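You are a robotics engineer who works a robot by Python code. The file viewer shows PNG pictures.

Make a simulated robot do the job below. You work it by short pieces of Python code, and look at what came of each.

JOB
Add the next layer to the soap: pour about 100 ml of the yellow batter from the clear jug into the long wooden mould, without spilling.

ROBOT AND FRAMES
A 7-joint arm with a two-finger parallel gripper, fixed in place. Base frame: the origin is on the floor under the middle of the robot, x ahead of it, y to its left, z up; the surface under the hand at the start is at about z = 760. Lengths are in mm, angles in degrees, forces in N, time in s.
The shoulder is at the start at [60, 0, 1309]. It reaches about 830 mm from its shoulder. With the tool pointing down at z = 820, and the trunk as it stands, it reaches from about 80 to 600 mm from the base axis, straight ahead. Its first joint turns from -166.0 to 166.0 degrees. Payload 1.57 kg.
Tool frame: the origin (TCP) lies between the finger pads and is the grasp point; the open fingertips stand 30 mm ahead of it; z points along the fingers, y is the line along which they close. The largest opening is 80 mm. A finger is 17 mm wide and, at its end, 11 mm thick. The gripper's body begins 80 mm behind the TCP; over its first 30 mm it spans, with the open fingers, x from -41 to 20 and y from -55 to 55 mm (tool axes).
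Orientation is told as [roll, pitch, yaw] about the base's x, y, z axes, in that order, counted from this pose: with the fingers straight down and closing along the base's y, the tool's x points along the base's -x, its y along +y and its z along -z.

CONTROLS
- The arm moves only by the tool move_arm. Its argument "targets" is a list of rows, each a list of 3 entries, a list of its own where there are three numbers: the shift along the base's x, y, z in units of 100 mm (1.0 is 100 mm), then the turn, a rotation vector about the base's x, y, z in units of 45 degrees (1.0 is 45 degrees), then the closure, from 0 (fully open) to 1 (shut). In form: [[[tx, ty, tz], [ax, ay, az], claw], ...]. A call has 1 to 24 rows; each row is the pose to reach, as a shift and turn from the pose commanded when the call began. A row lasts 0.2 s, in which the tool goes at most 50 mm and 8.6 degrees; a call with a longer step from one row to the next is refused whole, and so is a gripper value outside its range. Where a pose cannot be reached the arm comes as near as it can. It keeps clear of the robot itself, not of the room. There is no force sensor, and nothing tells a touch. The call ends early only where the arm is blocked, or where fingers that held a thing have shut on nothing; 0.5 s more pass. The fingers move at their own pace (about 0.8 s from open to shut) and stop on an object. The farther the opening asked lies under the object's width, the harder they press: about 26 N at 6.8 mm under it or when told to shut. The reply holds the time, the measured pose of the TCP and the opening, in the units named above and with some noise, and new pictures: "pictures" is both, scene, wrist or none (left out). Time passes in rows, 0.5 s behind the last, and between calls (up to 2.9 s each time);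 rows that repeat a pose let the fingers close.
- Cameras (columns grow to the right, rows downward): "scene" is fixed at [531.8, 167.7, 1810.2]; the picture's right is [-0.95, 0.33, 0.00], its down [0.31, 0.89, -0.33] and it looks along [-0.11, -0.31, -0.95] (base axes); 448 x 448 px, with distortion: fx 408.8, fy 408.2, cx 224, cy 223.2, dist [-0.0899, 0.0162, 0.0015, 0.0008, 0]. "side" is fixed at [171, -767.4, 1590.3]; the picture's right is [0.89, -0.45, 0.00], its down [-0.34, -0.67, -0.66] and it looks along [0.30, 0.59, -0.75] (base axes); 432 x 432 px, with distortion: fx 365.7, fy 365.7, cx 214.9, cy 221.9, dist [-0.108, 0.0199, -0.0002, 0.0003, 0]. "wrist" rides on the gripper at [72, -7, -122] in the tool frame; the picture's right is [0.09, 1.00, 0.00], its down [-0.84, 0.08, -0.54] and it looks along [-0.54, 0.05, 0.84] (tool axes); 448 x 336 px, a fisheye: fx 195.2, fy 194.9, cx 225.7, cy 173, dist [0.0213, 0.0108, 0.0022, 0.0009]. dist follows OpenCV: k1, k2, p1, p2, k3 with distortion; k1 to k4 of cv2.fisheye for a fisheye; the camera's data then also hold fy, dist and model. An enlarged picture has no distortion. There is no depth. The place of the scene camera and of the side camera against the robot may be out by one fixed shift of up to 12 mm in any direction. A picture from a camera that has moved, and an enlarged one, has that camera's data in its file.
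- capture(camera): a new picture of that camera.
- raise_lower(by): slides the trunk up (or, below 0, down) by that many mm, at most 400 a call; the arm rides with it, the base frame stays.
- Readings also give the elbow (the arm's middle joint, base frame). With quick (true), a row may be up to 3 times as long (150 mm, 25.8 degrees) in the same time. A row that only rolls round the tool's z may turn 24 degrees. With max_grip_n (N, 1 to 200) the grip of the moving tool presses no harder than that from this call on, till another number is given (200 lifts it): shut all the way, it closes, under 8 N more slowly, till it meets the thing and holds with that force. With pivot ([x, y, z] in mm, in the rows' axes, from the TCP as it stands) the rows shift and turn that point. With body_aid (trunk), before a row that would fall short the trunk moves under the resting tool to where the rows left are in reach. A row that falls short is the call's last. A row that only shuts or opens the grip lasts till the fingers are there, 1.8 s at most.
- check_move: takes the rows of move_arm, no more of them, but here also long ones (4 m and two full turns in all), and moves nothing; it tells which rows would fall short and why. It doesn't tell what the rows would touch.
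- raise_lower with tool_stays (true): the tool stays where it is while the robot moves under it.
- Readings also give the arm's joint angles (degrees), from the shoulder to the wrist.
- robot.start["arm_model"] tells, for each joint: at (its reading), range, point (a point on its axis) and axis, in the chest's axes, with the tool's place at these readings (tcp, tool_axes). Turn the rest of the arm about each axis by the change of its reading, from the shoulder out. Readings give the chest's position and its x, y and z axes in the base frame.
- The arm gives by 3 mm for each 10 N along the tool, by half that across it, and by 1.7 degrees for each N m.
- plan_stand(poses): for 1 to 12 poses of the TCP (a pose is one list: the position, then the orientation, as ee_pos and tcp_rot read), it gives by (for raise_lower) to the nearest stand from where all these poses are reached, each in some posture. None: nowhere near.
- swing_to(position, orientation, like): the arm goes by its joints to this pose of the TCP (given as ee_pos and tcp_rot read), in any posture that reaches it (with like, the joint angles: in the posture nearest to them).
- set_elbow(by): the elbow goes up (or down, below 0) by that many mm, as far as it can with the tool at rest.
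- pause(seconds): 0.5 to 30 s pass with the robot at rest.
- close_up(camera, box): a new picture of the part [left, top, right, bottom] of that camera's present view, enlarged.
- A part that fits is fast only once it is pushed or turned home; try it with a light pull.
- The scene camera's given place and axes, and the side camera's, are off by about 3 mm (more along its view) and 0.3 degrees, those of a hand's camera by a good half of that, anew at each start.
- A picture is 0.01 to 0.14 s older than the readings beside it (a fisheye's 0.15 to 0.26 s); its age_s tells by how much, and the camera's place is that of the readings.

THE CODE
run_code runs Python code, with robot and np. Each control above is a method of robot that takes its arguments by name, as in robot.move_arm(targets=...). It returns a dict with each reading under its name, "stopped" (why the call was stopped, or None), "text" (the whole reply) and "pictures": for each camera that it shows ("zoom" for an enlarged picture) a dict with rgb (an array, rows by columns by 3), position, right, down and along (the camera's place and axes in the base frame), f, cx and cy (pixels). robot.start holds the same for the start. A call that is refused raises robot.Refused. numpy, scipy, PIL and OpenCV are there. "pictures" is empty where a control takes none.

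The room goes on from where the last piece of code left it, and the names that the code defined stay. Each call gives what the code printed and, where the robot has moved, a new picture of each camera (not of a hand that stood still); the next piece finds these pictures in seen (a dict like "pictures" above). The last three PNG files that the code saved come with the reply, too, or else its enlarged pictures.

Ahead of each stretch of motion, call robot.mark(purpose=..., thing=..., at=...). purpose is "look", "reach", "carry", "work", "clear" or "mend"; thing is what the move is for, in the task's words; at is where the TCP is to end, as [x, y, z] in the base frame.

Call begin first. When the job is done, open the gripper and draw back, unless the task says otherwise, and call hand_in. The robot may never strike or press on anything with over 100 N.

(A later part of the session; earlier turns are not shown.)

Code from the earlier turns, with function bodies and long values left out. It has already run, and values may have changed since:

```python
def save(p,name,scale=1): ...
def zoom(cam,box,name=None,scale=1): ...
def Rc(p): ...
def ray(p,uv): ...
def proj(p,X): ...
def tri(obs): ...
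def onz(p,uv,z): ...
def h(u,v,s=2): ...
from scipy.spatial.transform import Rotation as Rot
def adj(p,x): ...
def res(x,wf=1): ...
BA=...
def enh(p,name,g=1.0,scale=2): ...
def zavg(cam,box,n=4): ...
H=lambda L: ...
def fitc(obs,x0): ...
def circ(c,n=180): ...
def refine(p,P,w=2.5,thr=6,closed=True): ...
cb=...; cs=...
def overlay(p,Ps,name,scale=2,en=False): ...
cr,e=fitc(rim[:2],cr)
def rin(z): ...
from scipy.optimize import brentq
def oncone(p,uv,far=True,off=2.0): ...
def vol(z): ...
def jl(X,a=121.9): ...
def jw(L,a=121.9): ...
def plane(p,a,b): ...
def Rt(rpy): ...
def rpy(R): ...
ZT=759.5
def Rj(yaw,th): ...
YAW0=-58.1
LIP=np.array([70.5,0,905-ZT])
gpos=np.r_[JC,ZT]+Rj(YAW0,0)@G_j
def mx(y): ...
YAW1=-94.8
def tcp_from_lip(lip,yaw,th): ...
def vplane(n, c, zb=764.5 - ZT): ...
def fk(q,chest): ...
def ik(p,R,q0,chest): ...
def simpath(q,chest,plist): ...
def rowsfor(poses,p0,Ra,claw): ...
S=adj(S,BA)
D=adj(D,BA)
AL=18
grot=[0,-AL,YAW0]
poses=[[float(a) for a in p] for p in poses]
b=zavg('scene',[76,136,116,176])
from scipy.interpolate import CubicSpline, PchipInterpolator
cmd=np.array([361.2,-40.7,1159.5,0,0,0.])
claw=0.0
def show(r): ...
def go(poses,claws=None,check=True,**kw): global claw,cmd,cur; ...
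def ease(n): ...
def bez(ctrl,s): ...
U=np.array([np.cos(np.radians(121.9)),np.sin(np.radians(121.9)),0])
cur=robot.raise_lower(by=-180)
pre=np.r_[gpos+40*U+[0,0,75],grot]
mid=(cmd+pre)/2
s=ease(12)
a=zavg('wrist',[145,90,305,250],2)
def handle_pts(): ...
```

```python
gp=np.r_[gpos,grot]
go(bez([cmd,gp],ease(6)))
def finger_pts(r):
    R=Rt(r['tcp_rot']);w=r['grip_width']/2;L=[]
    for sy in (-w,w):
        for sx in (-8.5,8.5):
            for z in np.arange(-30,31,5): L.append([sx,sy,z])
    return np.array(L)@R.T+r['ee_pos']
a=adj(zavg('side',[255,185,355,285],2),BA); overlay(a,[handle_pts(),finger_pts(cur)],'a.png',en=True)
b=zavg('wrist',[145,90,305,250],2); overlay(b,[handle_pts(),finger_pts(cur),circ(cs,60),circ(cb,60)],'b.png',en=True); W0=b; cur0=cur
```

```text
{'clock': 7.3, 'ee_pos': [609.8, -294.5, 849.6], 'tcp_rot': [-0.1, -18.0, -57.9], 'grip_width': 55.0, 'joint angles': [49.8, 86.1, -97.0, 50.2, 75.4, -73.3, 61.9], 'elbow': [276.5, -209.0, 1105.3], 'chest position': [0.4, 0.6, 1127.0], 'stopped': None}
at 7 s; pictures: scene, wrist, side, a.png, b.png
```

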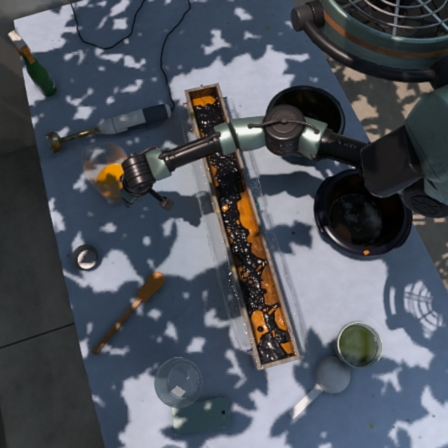

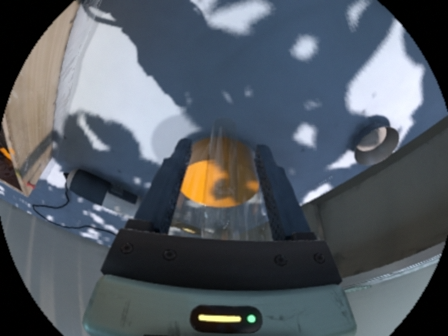

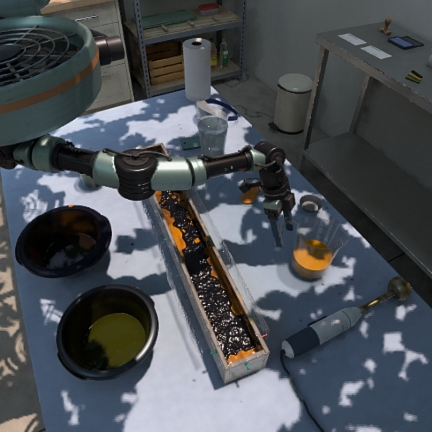

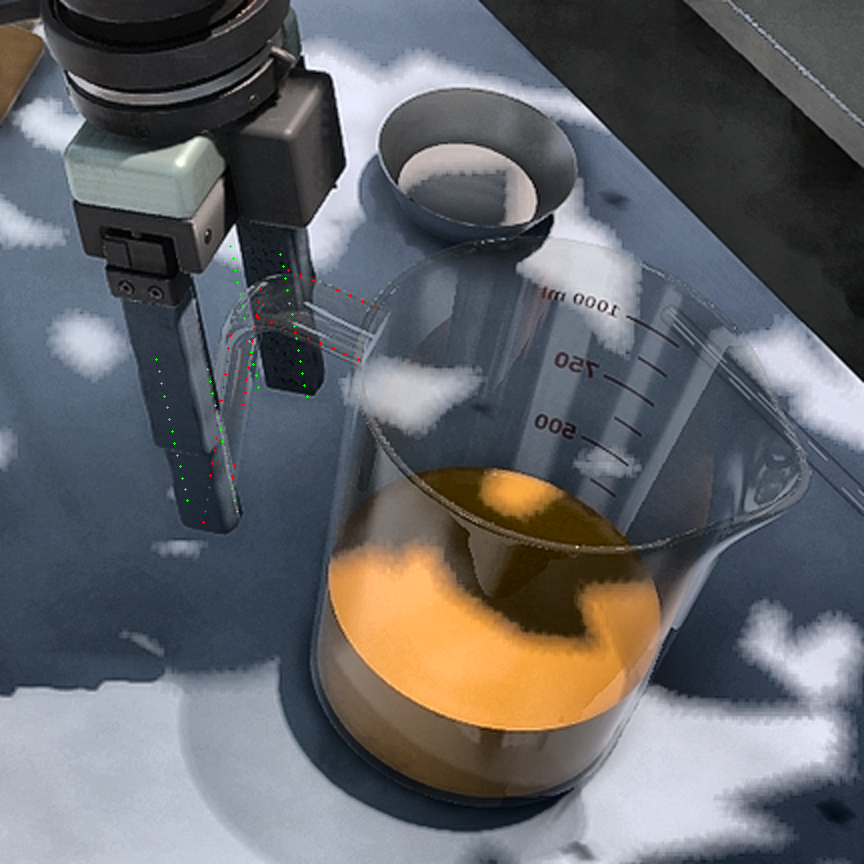

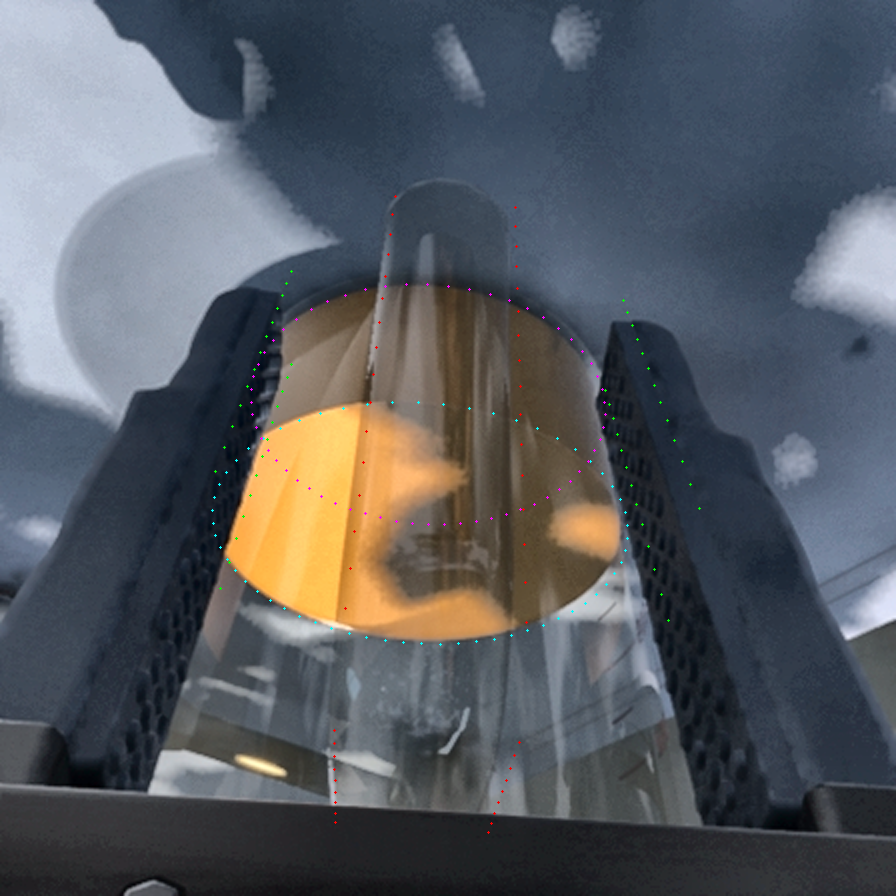

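```python
go([cmd.copy()],[1.0])
W1=zavg('wrist',[145,90,305,250],2); cur1=cur
overlay(W1,[handle_pts(),circ(cs,60),circ(cb,60)],'a.png',en=True)
gcmd=cmd.copy()
pp,rr=tcp_from_lip([mx(-60),-60,925],YAW1,50)
robot.mark(purpose='carry',thing='clear jug of yellow batter, to above the wooden mould',at=[float(a) for a in pp])
if 17<cur['grip_width']<26:
    go(bez([cmd,cmd+[0,0,35,0,0,0]],ease(4)))
    def carried(P,r,r0=None):
        r0=r0 or cur1
        return (np.array(P)-r0['ee_pos'])@Rt(r0['tcp_rot'])@Rt(r['tcp_rot']).T+r['ee_pos']
    W2=zavg('wrist',[145,90,305,250],2); cur2=cur
    Ps=[carried(P,cur) for P in (handle_pts(),circ(cs,60),circ(cb,60),circ(cr,60))]
    overlay(W2,Ps,'b.png',en=True)
    a=adj(zavg('side',[255,180,355,280],2),BA); overlay(a,Ps,'c.png',en=True)
```

```text
{'clock': 8.1, 'ee_pos': [609.4, -295.0, 849.6], 'tcp_rot': [-0.2, -18.1, -58.0], 'grip_width': 21.6, 'joint angles': [50.0, 86.9, -98.6, 50.5, 76.9, -72.5, 62.2], 'elbow': [276.6, -209.2, 1107.8], 'chest position': [0.3, 0.7, 1126.8], 'stopped': None}
{'clock': 9.2, 'ee_pos': [608.7, -296.0, 885.5], 'tcp_rot': [-0.1, -17.6, -58.0], 'grip_width': 21.6, 'joint angles': [50.9, 89.8, -96.0, 52.2, 78.0, -76.3, 61.7], 'elbow': [272.9, -210.4, 1125.0], 'chest position': [0.8, 0.4, 1126.8], 'stopped': None}
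at 9 s; pictures: scene, wrist, side, a.png, b.png, c.png
```

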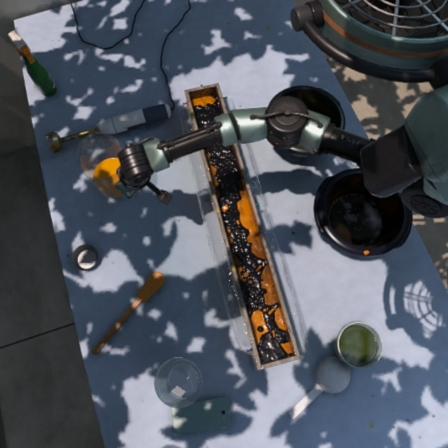

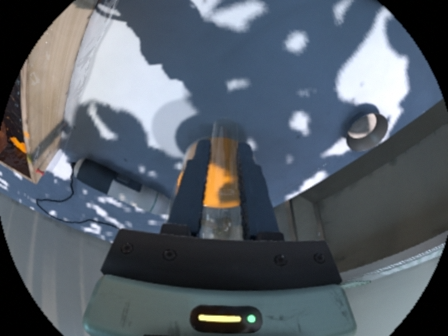

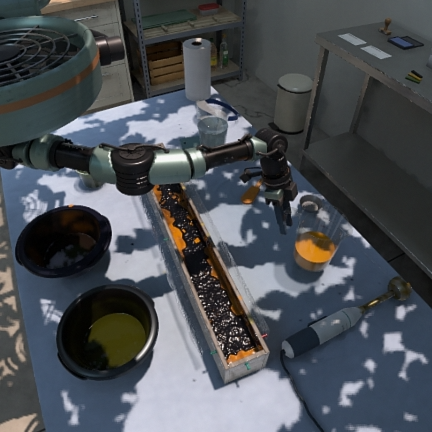

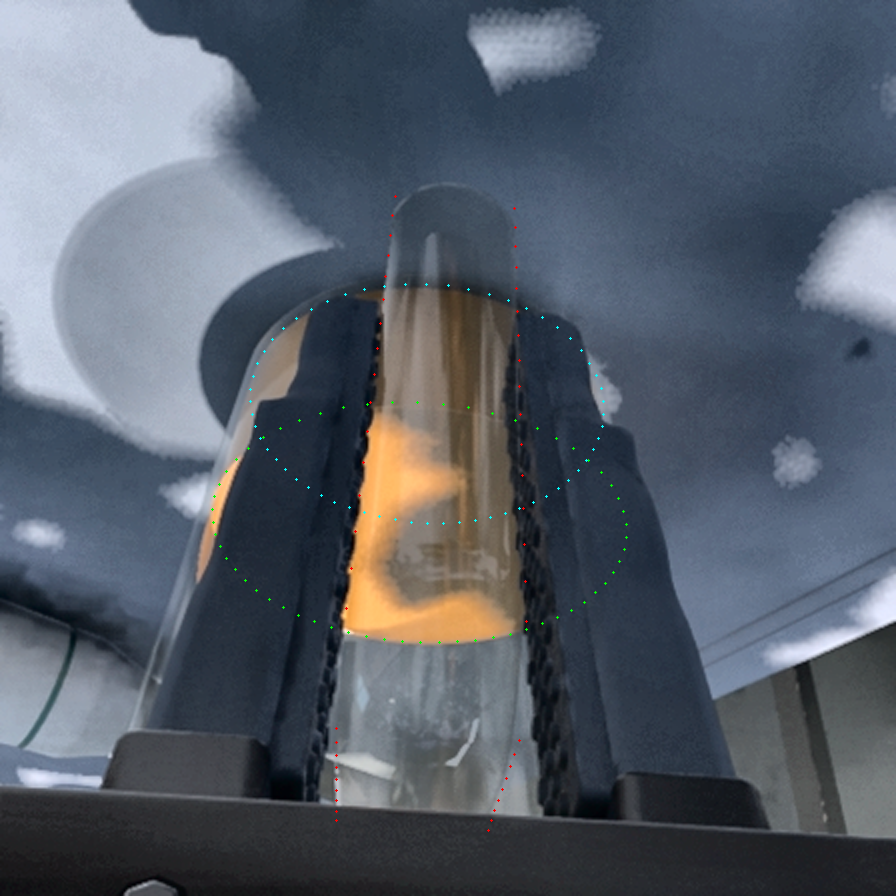

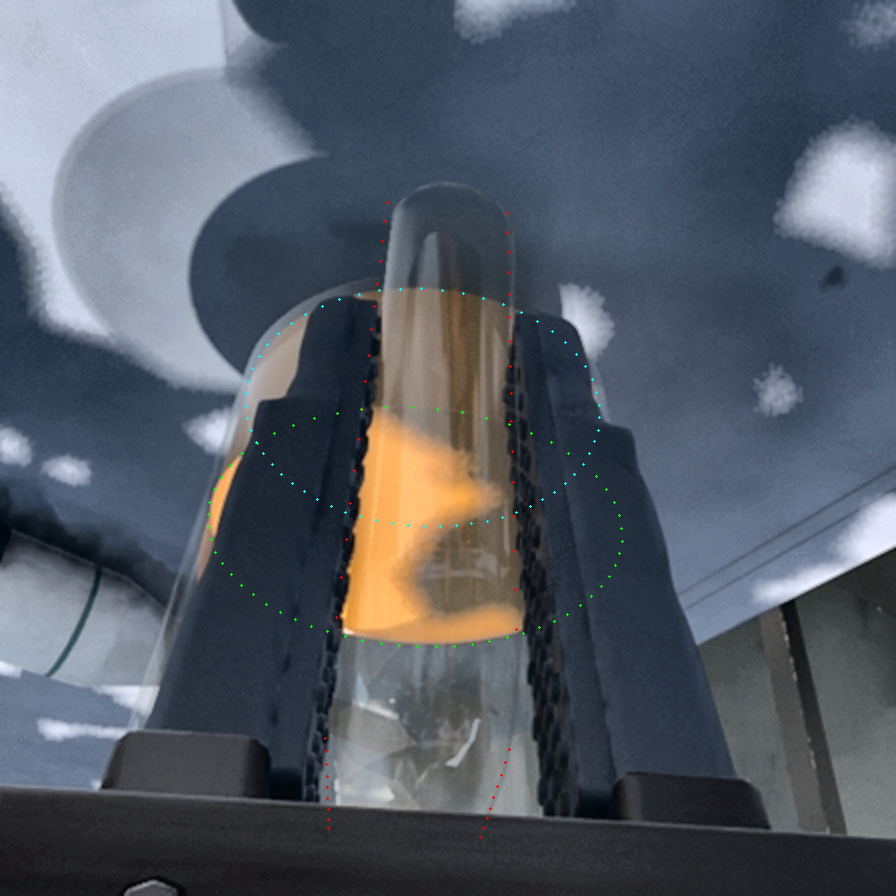

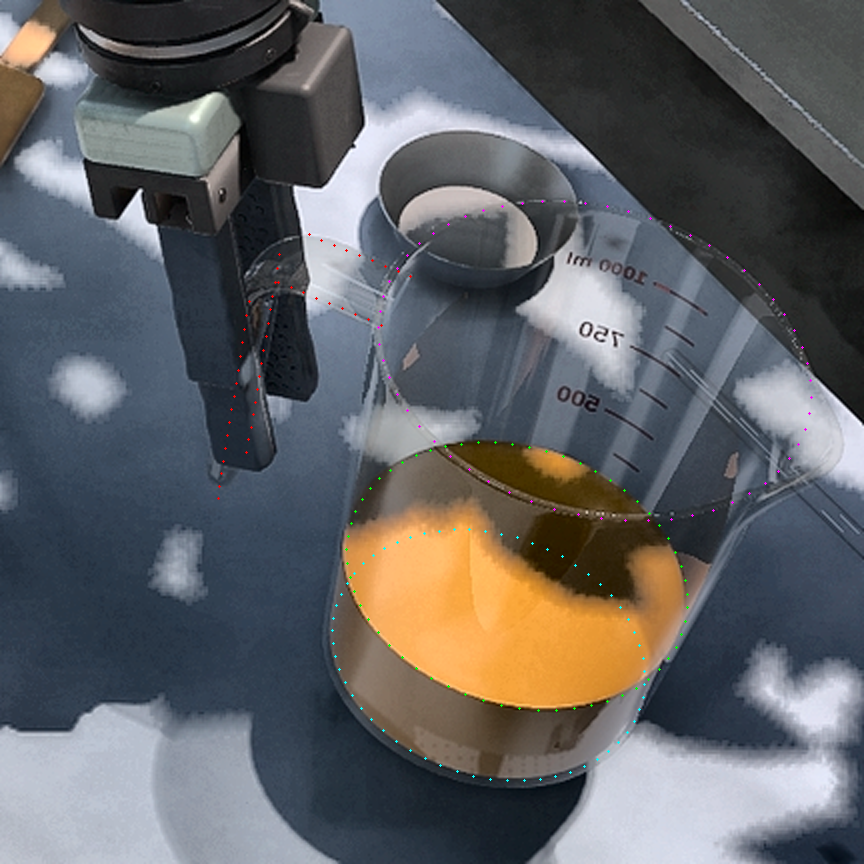

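```python
G_j=np.array([-95.3,0,849.6-ZT])
def jug_pose(P):
    R=Rt(P[3:])@Rt([0,-AL,0]).T
    return np.array(P[:3])-R@G_j,R
def jcirc(z,r,n=48):
    t=np.linspace(0,2*np.pi,n,endpoint=False); return np.c_[r*np.cos(t),r*np.sin(t),np.full(n,z)]
JP=np.vstack([jcirc(z,rin(z+ZT)+2.2) for z in np.linspace(0,145.5,16)]+[[LIP],[[-92,s_,28] for s_ in (-11,11)],[[-80,s_,58] for s_ in (-23,23)]])
def clear_mould(P):
    o,R=jug_pose(P); X=JP@R.T+o
    d=np.abs(X[:,0]-mx(X[:,1]))
    dx=np.maximum(np.maximum(39.5-d,d-90),0); dz=np.maximum(X[:,2]-850,0)
    return np.hypot(dx,dz).min(), X[:,2].min()
def pourpose(y,th,low=857):
    t=np.radians(th); z=low+145.5*np.cos(t)-20.2*np.sin(t)
    p,r=tcp_from_lip([mx(y),y,z],YAW1,th); return np.r_[p,r]
P3=pourpose(-275,50,860)
ctrl=[cmd,[598,-283,990,0,-18,-62],[440,-165,1005,0,-14,-92],P3]
t=np.arange(1,21)/20; s=ease(20)
path=bez(ctrl,s)
for P in path: print(np.round(P),np.round(clear_mould(P)))
assert min(clear_mould(P)[0] for P in path)>14
go(path)
def jug_overlay(cam,r,half=55,name='a.png',extra=[],n=2,en=True):
    o,R=jug_pose(np.r_[r['ee_pos'],r['tcp_rot']])
    c=proj(S if cam=='scene' else D,o+R@[15,0,75])[0]
    a=adj(zavg(cam,[int(c[0]-half),int(c[1]-half),int(c[0]-half)+2*half,int(c[1]-half)+2*half],n),BA)
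    Ps=[jcirc(145.5,59.4)@R.T+o,jcirc(4.4,48.35)@R.T+o,[R@LIP+o]]+extra
    overlay(a,Ps,name,en=en); return a
ml=np.array([[mx(y),y,812] for y in np.arange(-500,150,10)])
A1=jug_overlay('scene',cur,45,'a.png',[ml]);A2=jug_overlay('side',cur,55,'b.png',[ml])
A3=zavg('wrist',[145,90,305,250],2); enh(A3,'c.png'); cur3=cur
```

```text
[ 609. -296.  887.    0.  -18.  -58.] [137. 797.]
[ 608. -295.  894.    0.  -18.  -58.] [136. 803.]
[ 606. -293.  903.    0.  -18.  -59.] [134. 813.]
[ 601. -289.  915.    0.  -18.  -60.] [130. 824.]
[ 594. -283.  928.    0.  -18.  -62.] [123. 837.]
[ 584. -275.  941.    0.  -17.  -64.] [115. 849.]
[ 571. -264.  955.    0.  -16.  -66.] [ 99. 860.]
[ 554. -251.  967.    0.  -15.  -70.] [ 78. 869.]
[ 535. -237.  978.    0.  -13.  -73.] [ 58. 875.]
[ 514. -221.  987.    0.  -10.  -77.] [ 41. 879.]
[ 492. -205.  996.    0.   -7.  -81.] [ 34. 879.]
[ 471. -189. 1003.    0.   -3.  -84.] [ 28. 877.]
[ 451. -174. 1009.    0.    2.  -87.] [ 24. 874.]
[ 434. -161. 1014.    0.    8.  -90.] [ 20. 870.]
[ 419. -150. 1018.    0.   13.  -92.] [ 16. 866.]
[ 407. -141. 1022.    0.   19.  -93.] [ 14. 862.]
[ 398. -134. 1025.    0.   24.  -94.] [ 15. 861.]
[ 392. -130. 1027.    0.   28.  -95.] [ 17. 860.]
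[ 389. -127. 1029.    0.   31.  -95.] [ 19. 860.]
[ 387. -127. 1029.    0.   32.  -95.] [ 20. 860.]
{'clock': 13.8, 'ee_pos': [388.2, -126.5, 1031.0], 'tcp_rot': [0.2, 31.8, -94.6], 'grip_width': 21.6, 'joint angles': [88.5, 87.7, -71.8, 105.6, 122.1, -94.4, 117.6], 'elbow': [94.8, -300.3, 1123.9], 'chest position': [-0.7, -0.2, 1128.1], 'stopped': None}
at 16 s; pictures: scene, wrist, side, a.png, b.png, c.png
```

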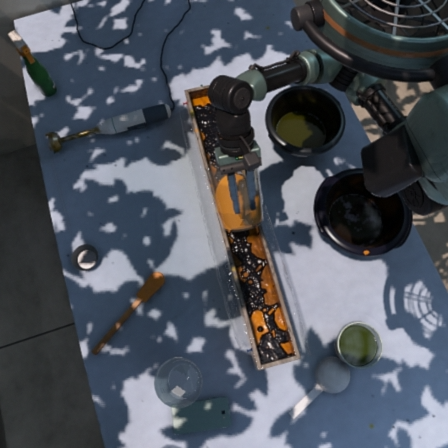

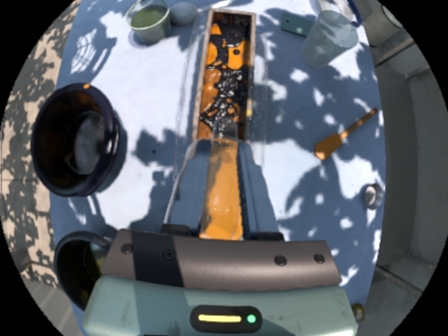

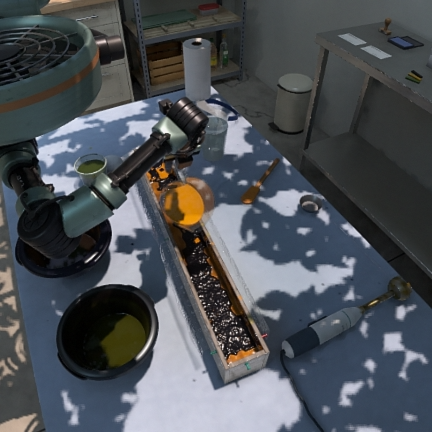

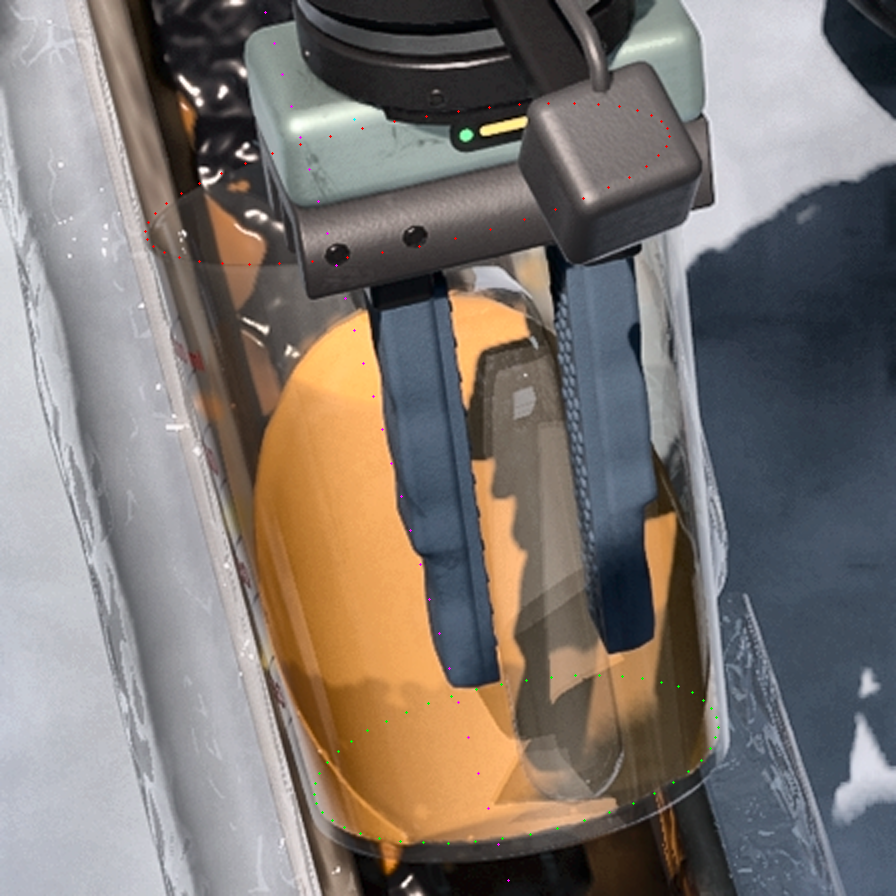

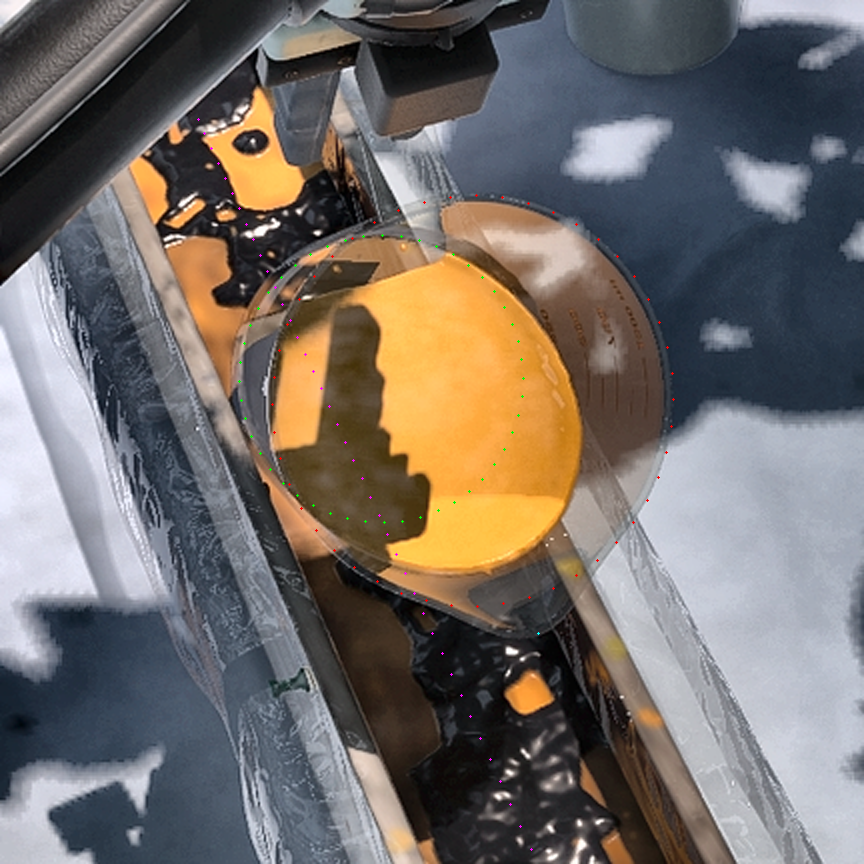

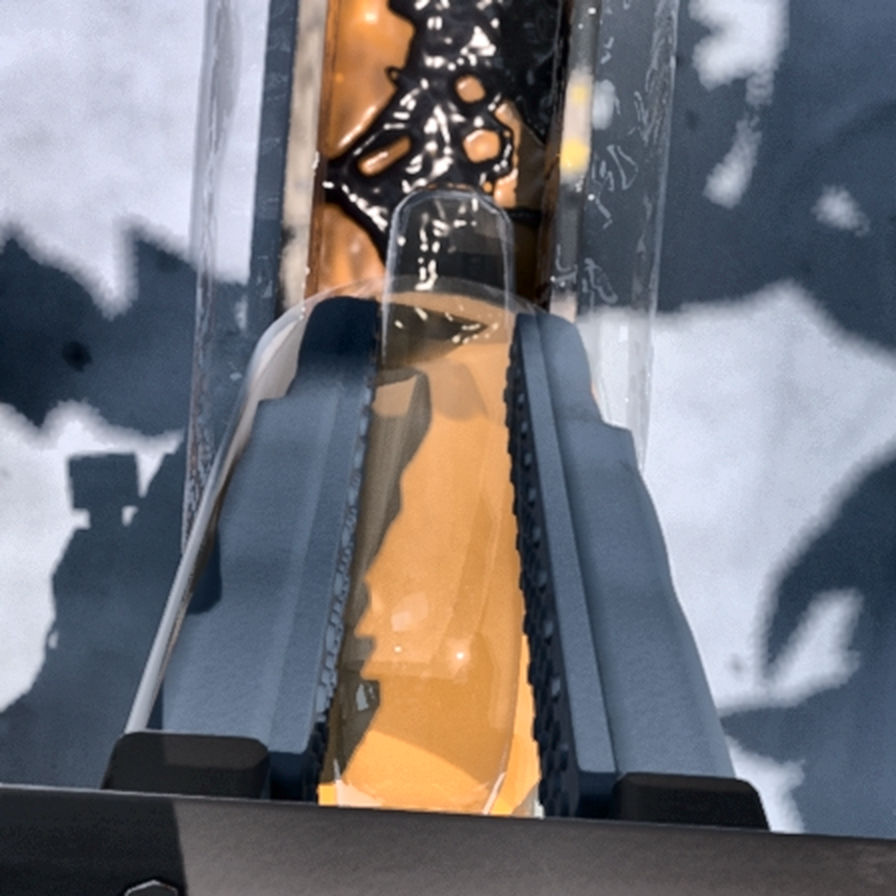

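```python
ZB=4.4
def vol_nc(n,c): return vplane(n,c,ZB)
def outline(n,c,N=120):
    t=np.linspace(-np.pi,np.pi,N,endpoint=False); a=n[0]*np.cos(t)+n[1]*np.sin(t); r0=rin(ZT);k=0.0648
    z=(c-a*r0)/(n[2]+a*k); r=r0+k*z; P=np.c_[r*np.cos(t),r*np.sin(t),z]
    wall=P[(z>ZB)&(z<146)]
    ys=np.linspace(wall[-1,1],wall[0,1],24)[2:-2]; ch=np.c_[(c-n[2]*ZB-n[1]*ys)/n[0],ys,np.full(len(ys),ZB)]
    return wall,ch
def c_for(n,V): return brentq(lambda c:vol_nc(n,c)-V,-60,150)
def outl_world(r,V):
    o,R=jug_pose(np.r_[r['ee_pos'],r['tcp_rot']]); n=R[2]
    return np.vstack(outline(n,c_for(n,V)))@R.T+o
A1=jug_overlay('scene',cur,40,'a.png',[outl_world(cur,317)],en=False);A2=jug_overlay('side',cur,38,'b.png',[outl_world(cur,317)],en=False)
A3=zavg('wrist',[145,90,305,250],2); overlay(A3,[outl_world(cur,317)],'c.png')
print(robot.capture(camera='side')['text'])
```

```text
taken
at 16 s; pictures: a.png, b.png, c.png
```

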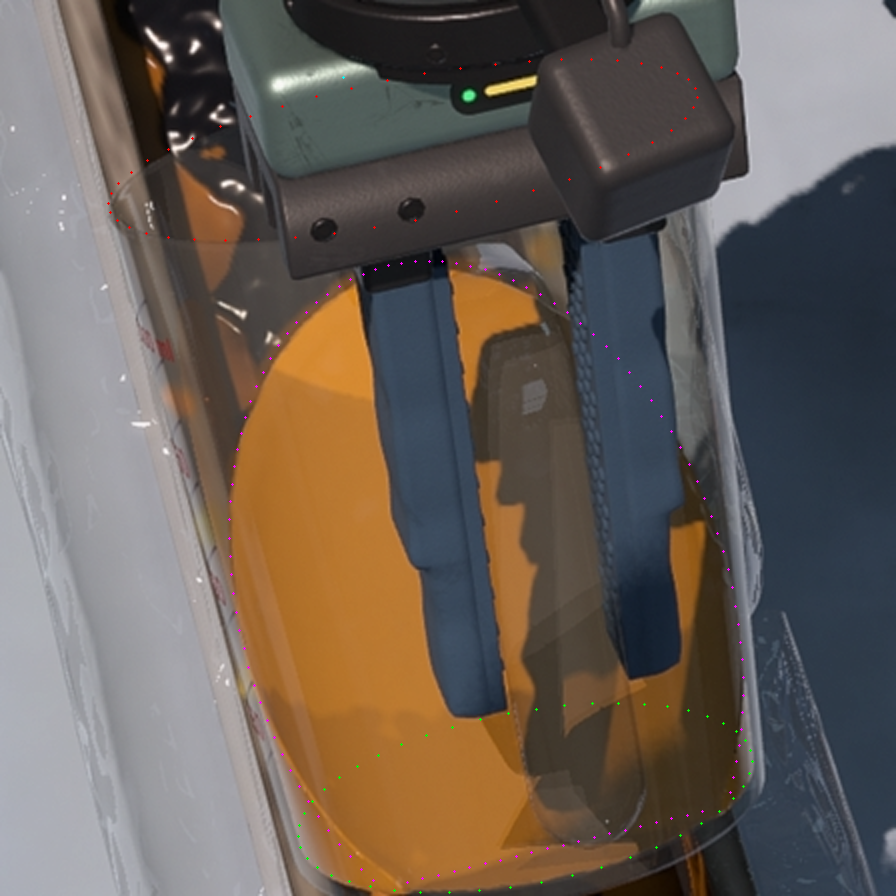

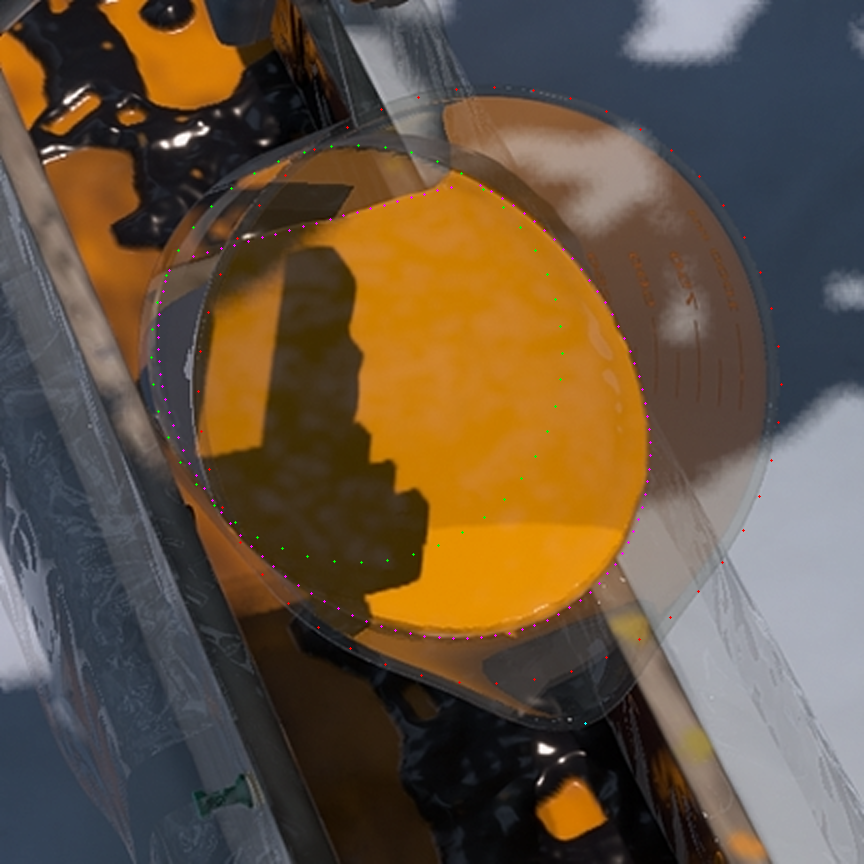

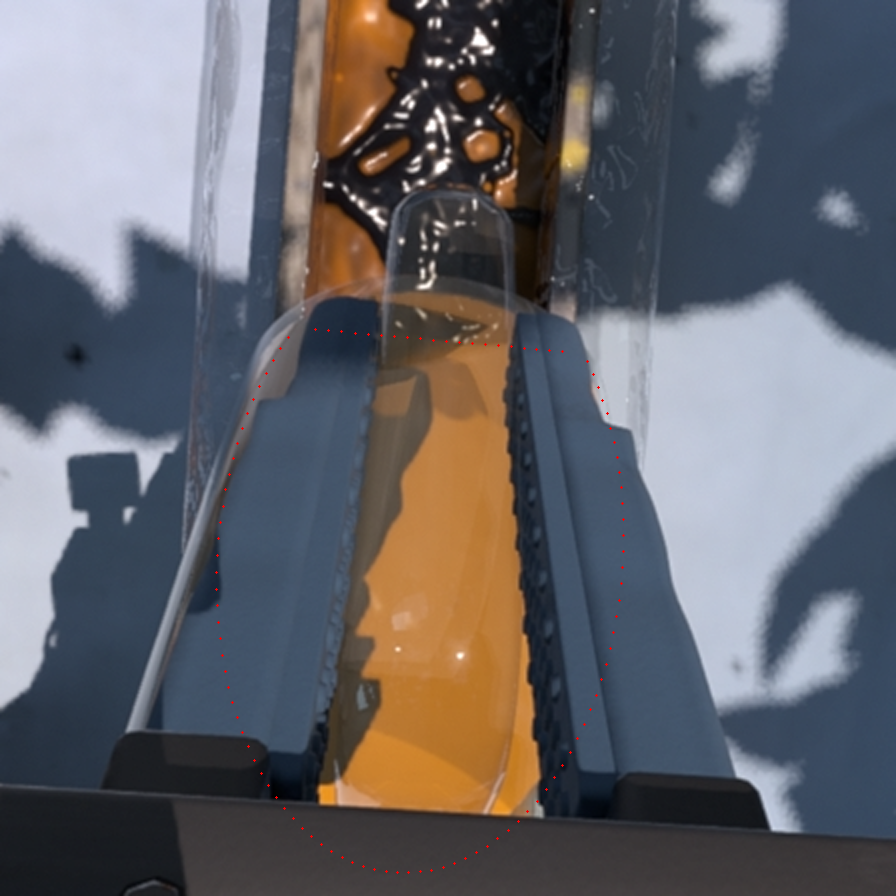

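```python
A2_ref=A2
robot.mark(purpose='work',thing='pour yellow batter from the clear jug along the wooden mould',at=[float(a) for a in pourpose(-100,64)[:3]])
k=np.arange(1,21)
ths=PchipInterpolator([-1,0,1,6,14,20],[50,50,50.7,57.5,60.7,61.5])(k)
ys=PchipInterpolator([0,5,9,19,20],[-275,-275,-265,-218,-215])(k)
path=[pourpose(y,t,857+3*max(0,1-i/5)) for i,(y,t) in enumerate(zip(ys,ths))]
print(min(clear_mould(P)[0] for P in path))
go(path)
A2=jug_overlay('side',cur,55,'b.png',[outl_world(cur,317),outl_world(cur,267),outl_world(cur,217)],n=1,en=False)
```

```text
18.061184755566664
{'clock': 20.5, 'ee_pos': [391.5, -86.1, 1027.4], 'tcp_rot': [0.2, 43.2, -94.8], 'grip_width': 21.6, 'joint angles': [88.1, 81.5, -72.1, 107.5, 126.3, -89.9, 119.2], 'elbow': [99.2, -296.2, 1091.9], 'chest position': [-0.6, -0.1, 1127.9], 'stopped': None}
at 21 s; pictures: scene, wrist, side, b.png
```

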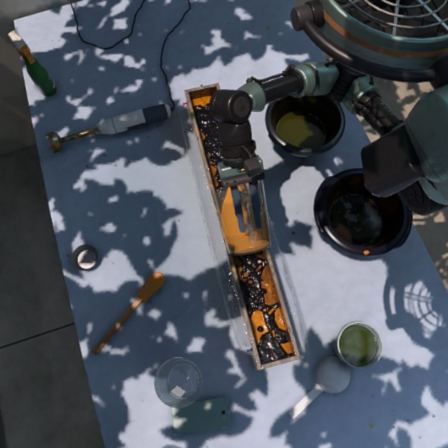

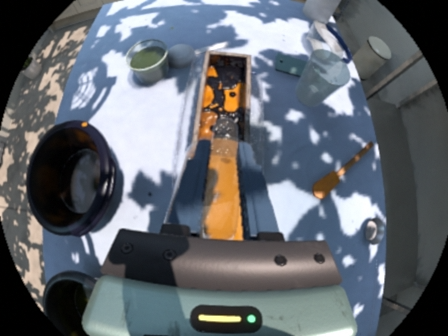

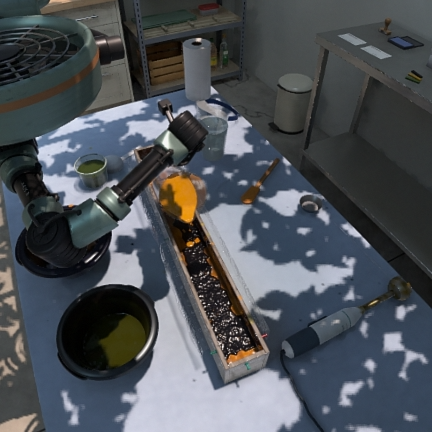

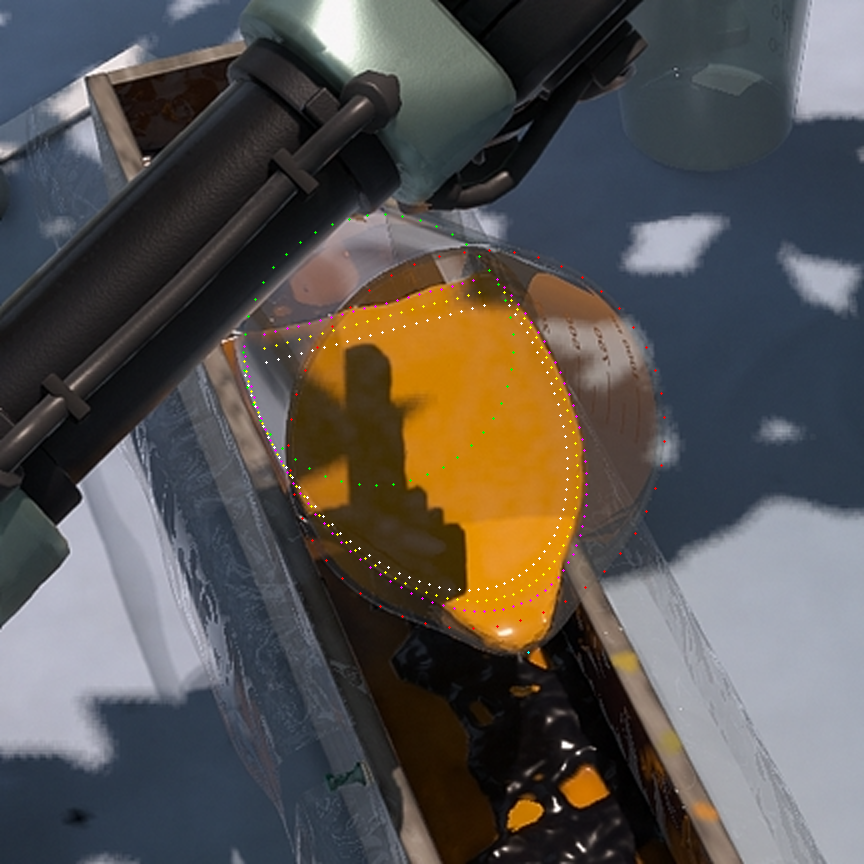

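```python
A2=jug_overlay('side',cur,40,'b.png',[outl_world(cur,317),outl_world(cur,267),outl_world(cur,217)],n=1,en=False); save(A2,'a.png',2)
A1=jug_overlay('scene',cur,45,'c.png',[outl_world(cur,317),outl_world(cur,267),outl_world(cur,217)],n=1,en=False)
```

```text
at 25 s; pictures: b.png, a.png, c.png
```

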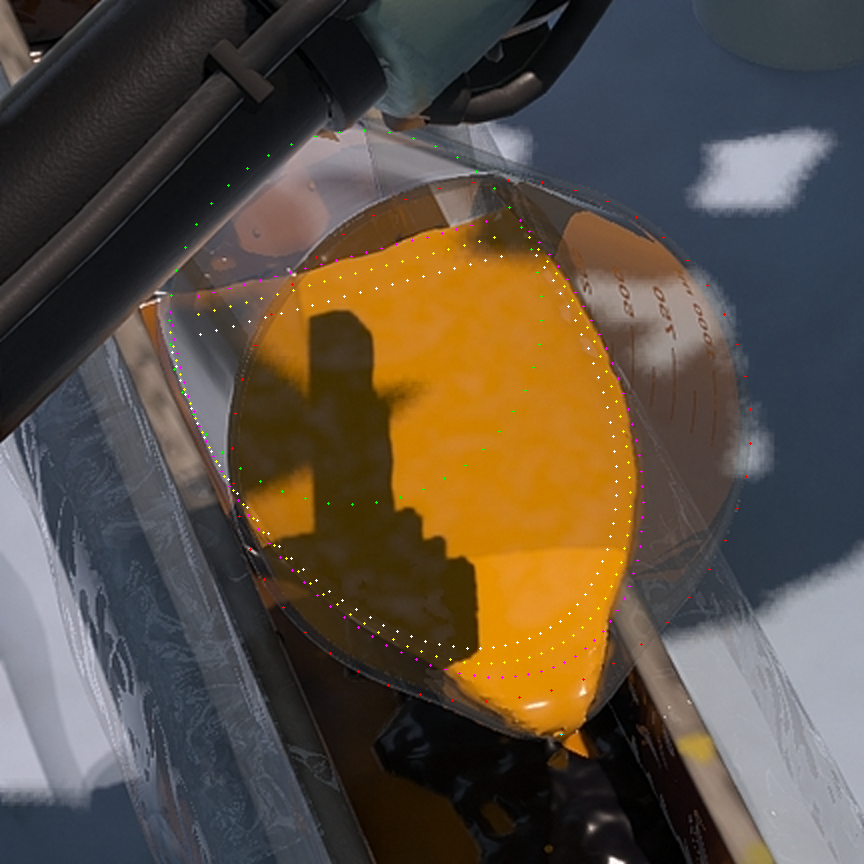

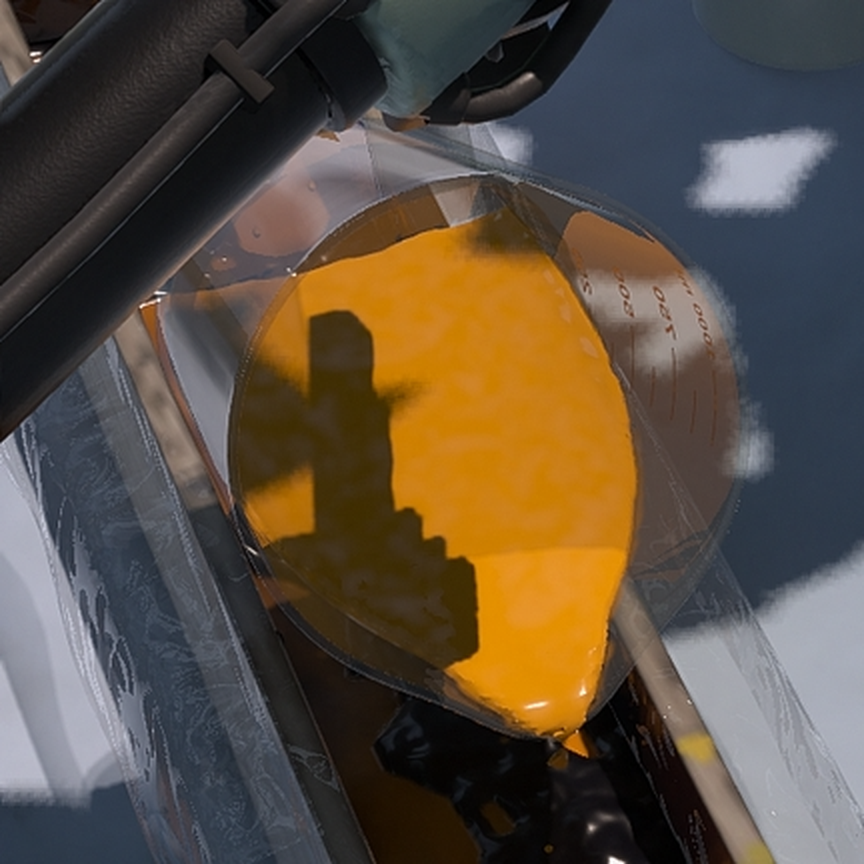

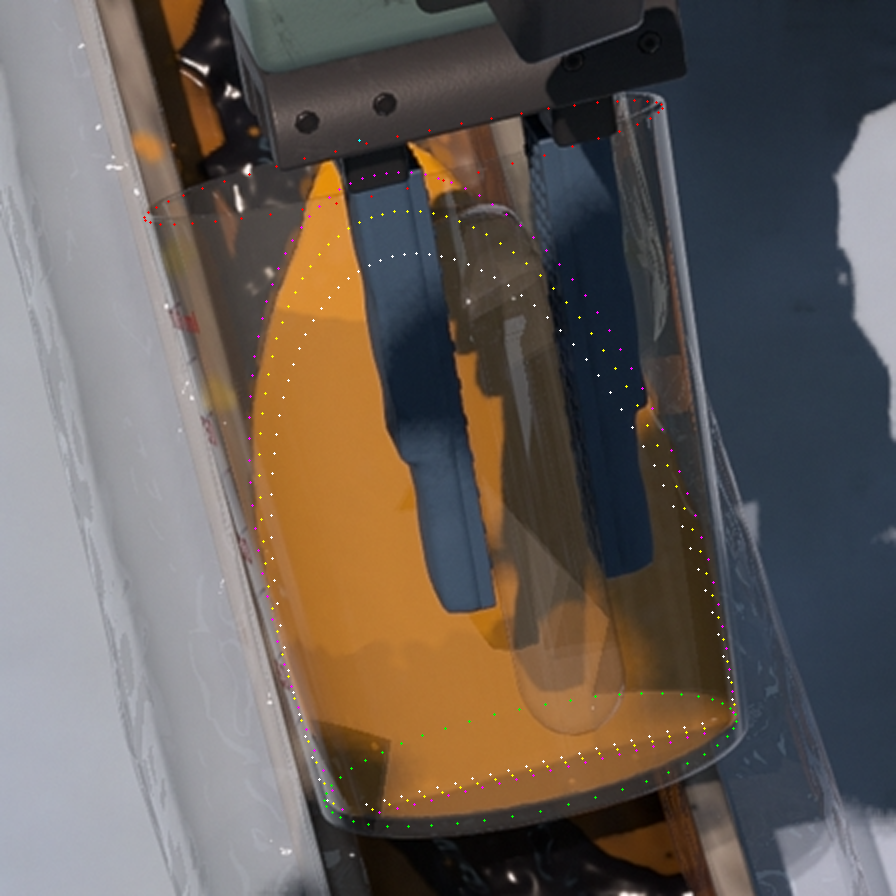

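```python
simpath(np.array(cur['joint angles']),np.array(cur['chest position']),[pourpose(-300,65.5),pourpose(-330,68),pourpose(-360,69)])
robot.mark(purpose='work',thing='pour yellow batter from the clear jug along the wooden mould',at=[float(a) for a in pourpose(-290,65.5)[:3]])
k=np.arange(1,19)
ths=PchipInterpolator([0,1,6,14,18],[61.5,61.8,64.2,65.4,65.5])(k)
ys=PchipInterpolator([-1,0,4,17,18],[-215,-215,-222,-287,-290])(k)
path=[pourpose(y,t) for y,t in zip(ys,ths)]
print(min(clear_mould(P)[0] for P in path))
go(path)
A2=jug_overlay('side',cur,55,'b.png',[outl_world(cur,317),outl_world(cur,267),outl_world(cur,217)],n=1,en=False)
```

```text
[ 383. -181. 1027.    0.   48.  -95.] q [  90.   80.  -71.   90.  129. -102.  105.] err 0.0 elbow [  86. -298. 1088.]
[ 380. -217. 1026.    0.   50.  -95.] q [  90.   80.  -71.   81.  129. -107.   99.] err 0.0 elbow [  90. -297. 1088.]
[ 377. -249. 1025.    0.   51.  -95.] q [  88.   82.  -70.   72.  129. -111.   93.] err 0.0 elbow [  99. -297. 1094.]
18.407318767701913
{'clock': 29.8, 'ee_pos': [384.8, -171.4, 1026.8], 'tcp_rot': [-0.1, 47.6, -95.0], 'grip_width': 21.6, 'joint angles': [90.5, 80.2, -71.1, 92.0, 128.8, -100.6, 106.2], 'elbow': [85.4, -295.0, 1084.9], 'chest position': [-0.7, -0.3, 1127.6], 'stopped': None}
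at 30 s; pictures: scene, wrist, side, b.png
```

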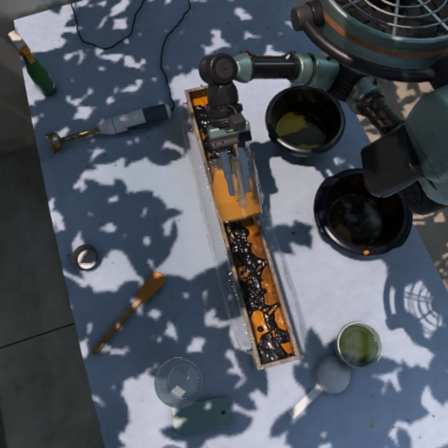

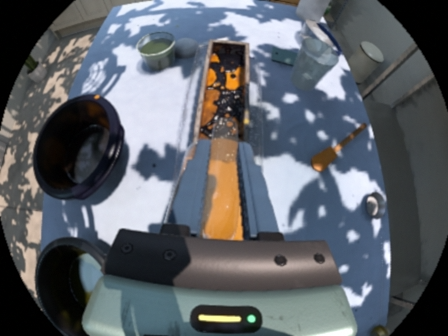

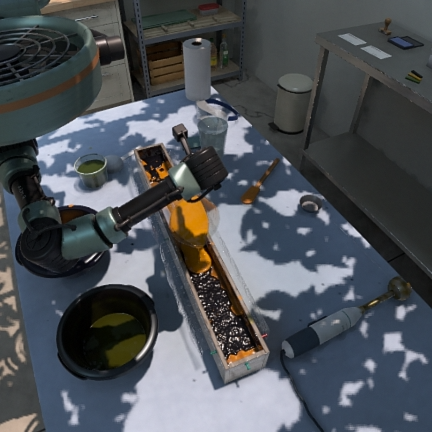

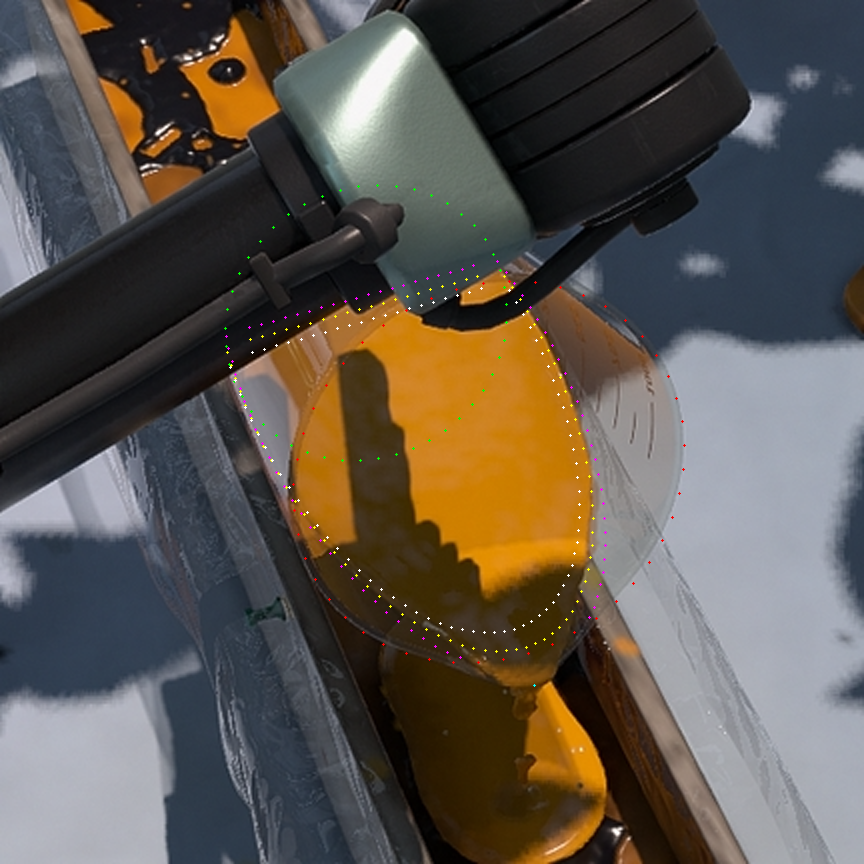

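```python
B1,B2,curB=A1,A2,None
ex=[outl_world(cur,317),outl_world(cur,267),outl_world(cur,217)]
A2=jug_overlay('side',cur,45,'b.png',ex,n=1,en=False)
A1=jug_overlay('scene',cur,40,'c.png',ex,n=1,en=False)
A3=zavg('wrist',[165,120,285,240],1); overlay(A3,ex,'a.png')
```

```text
at 35 s; pictures: b.png, c.png, a.png
```

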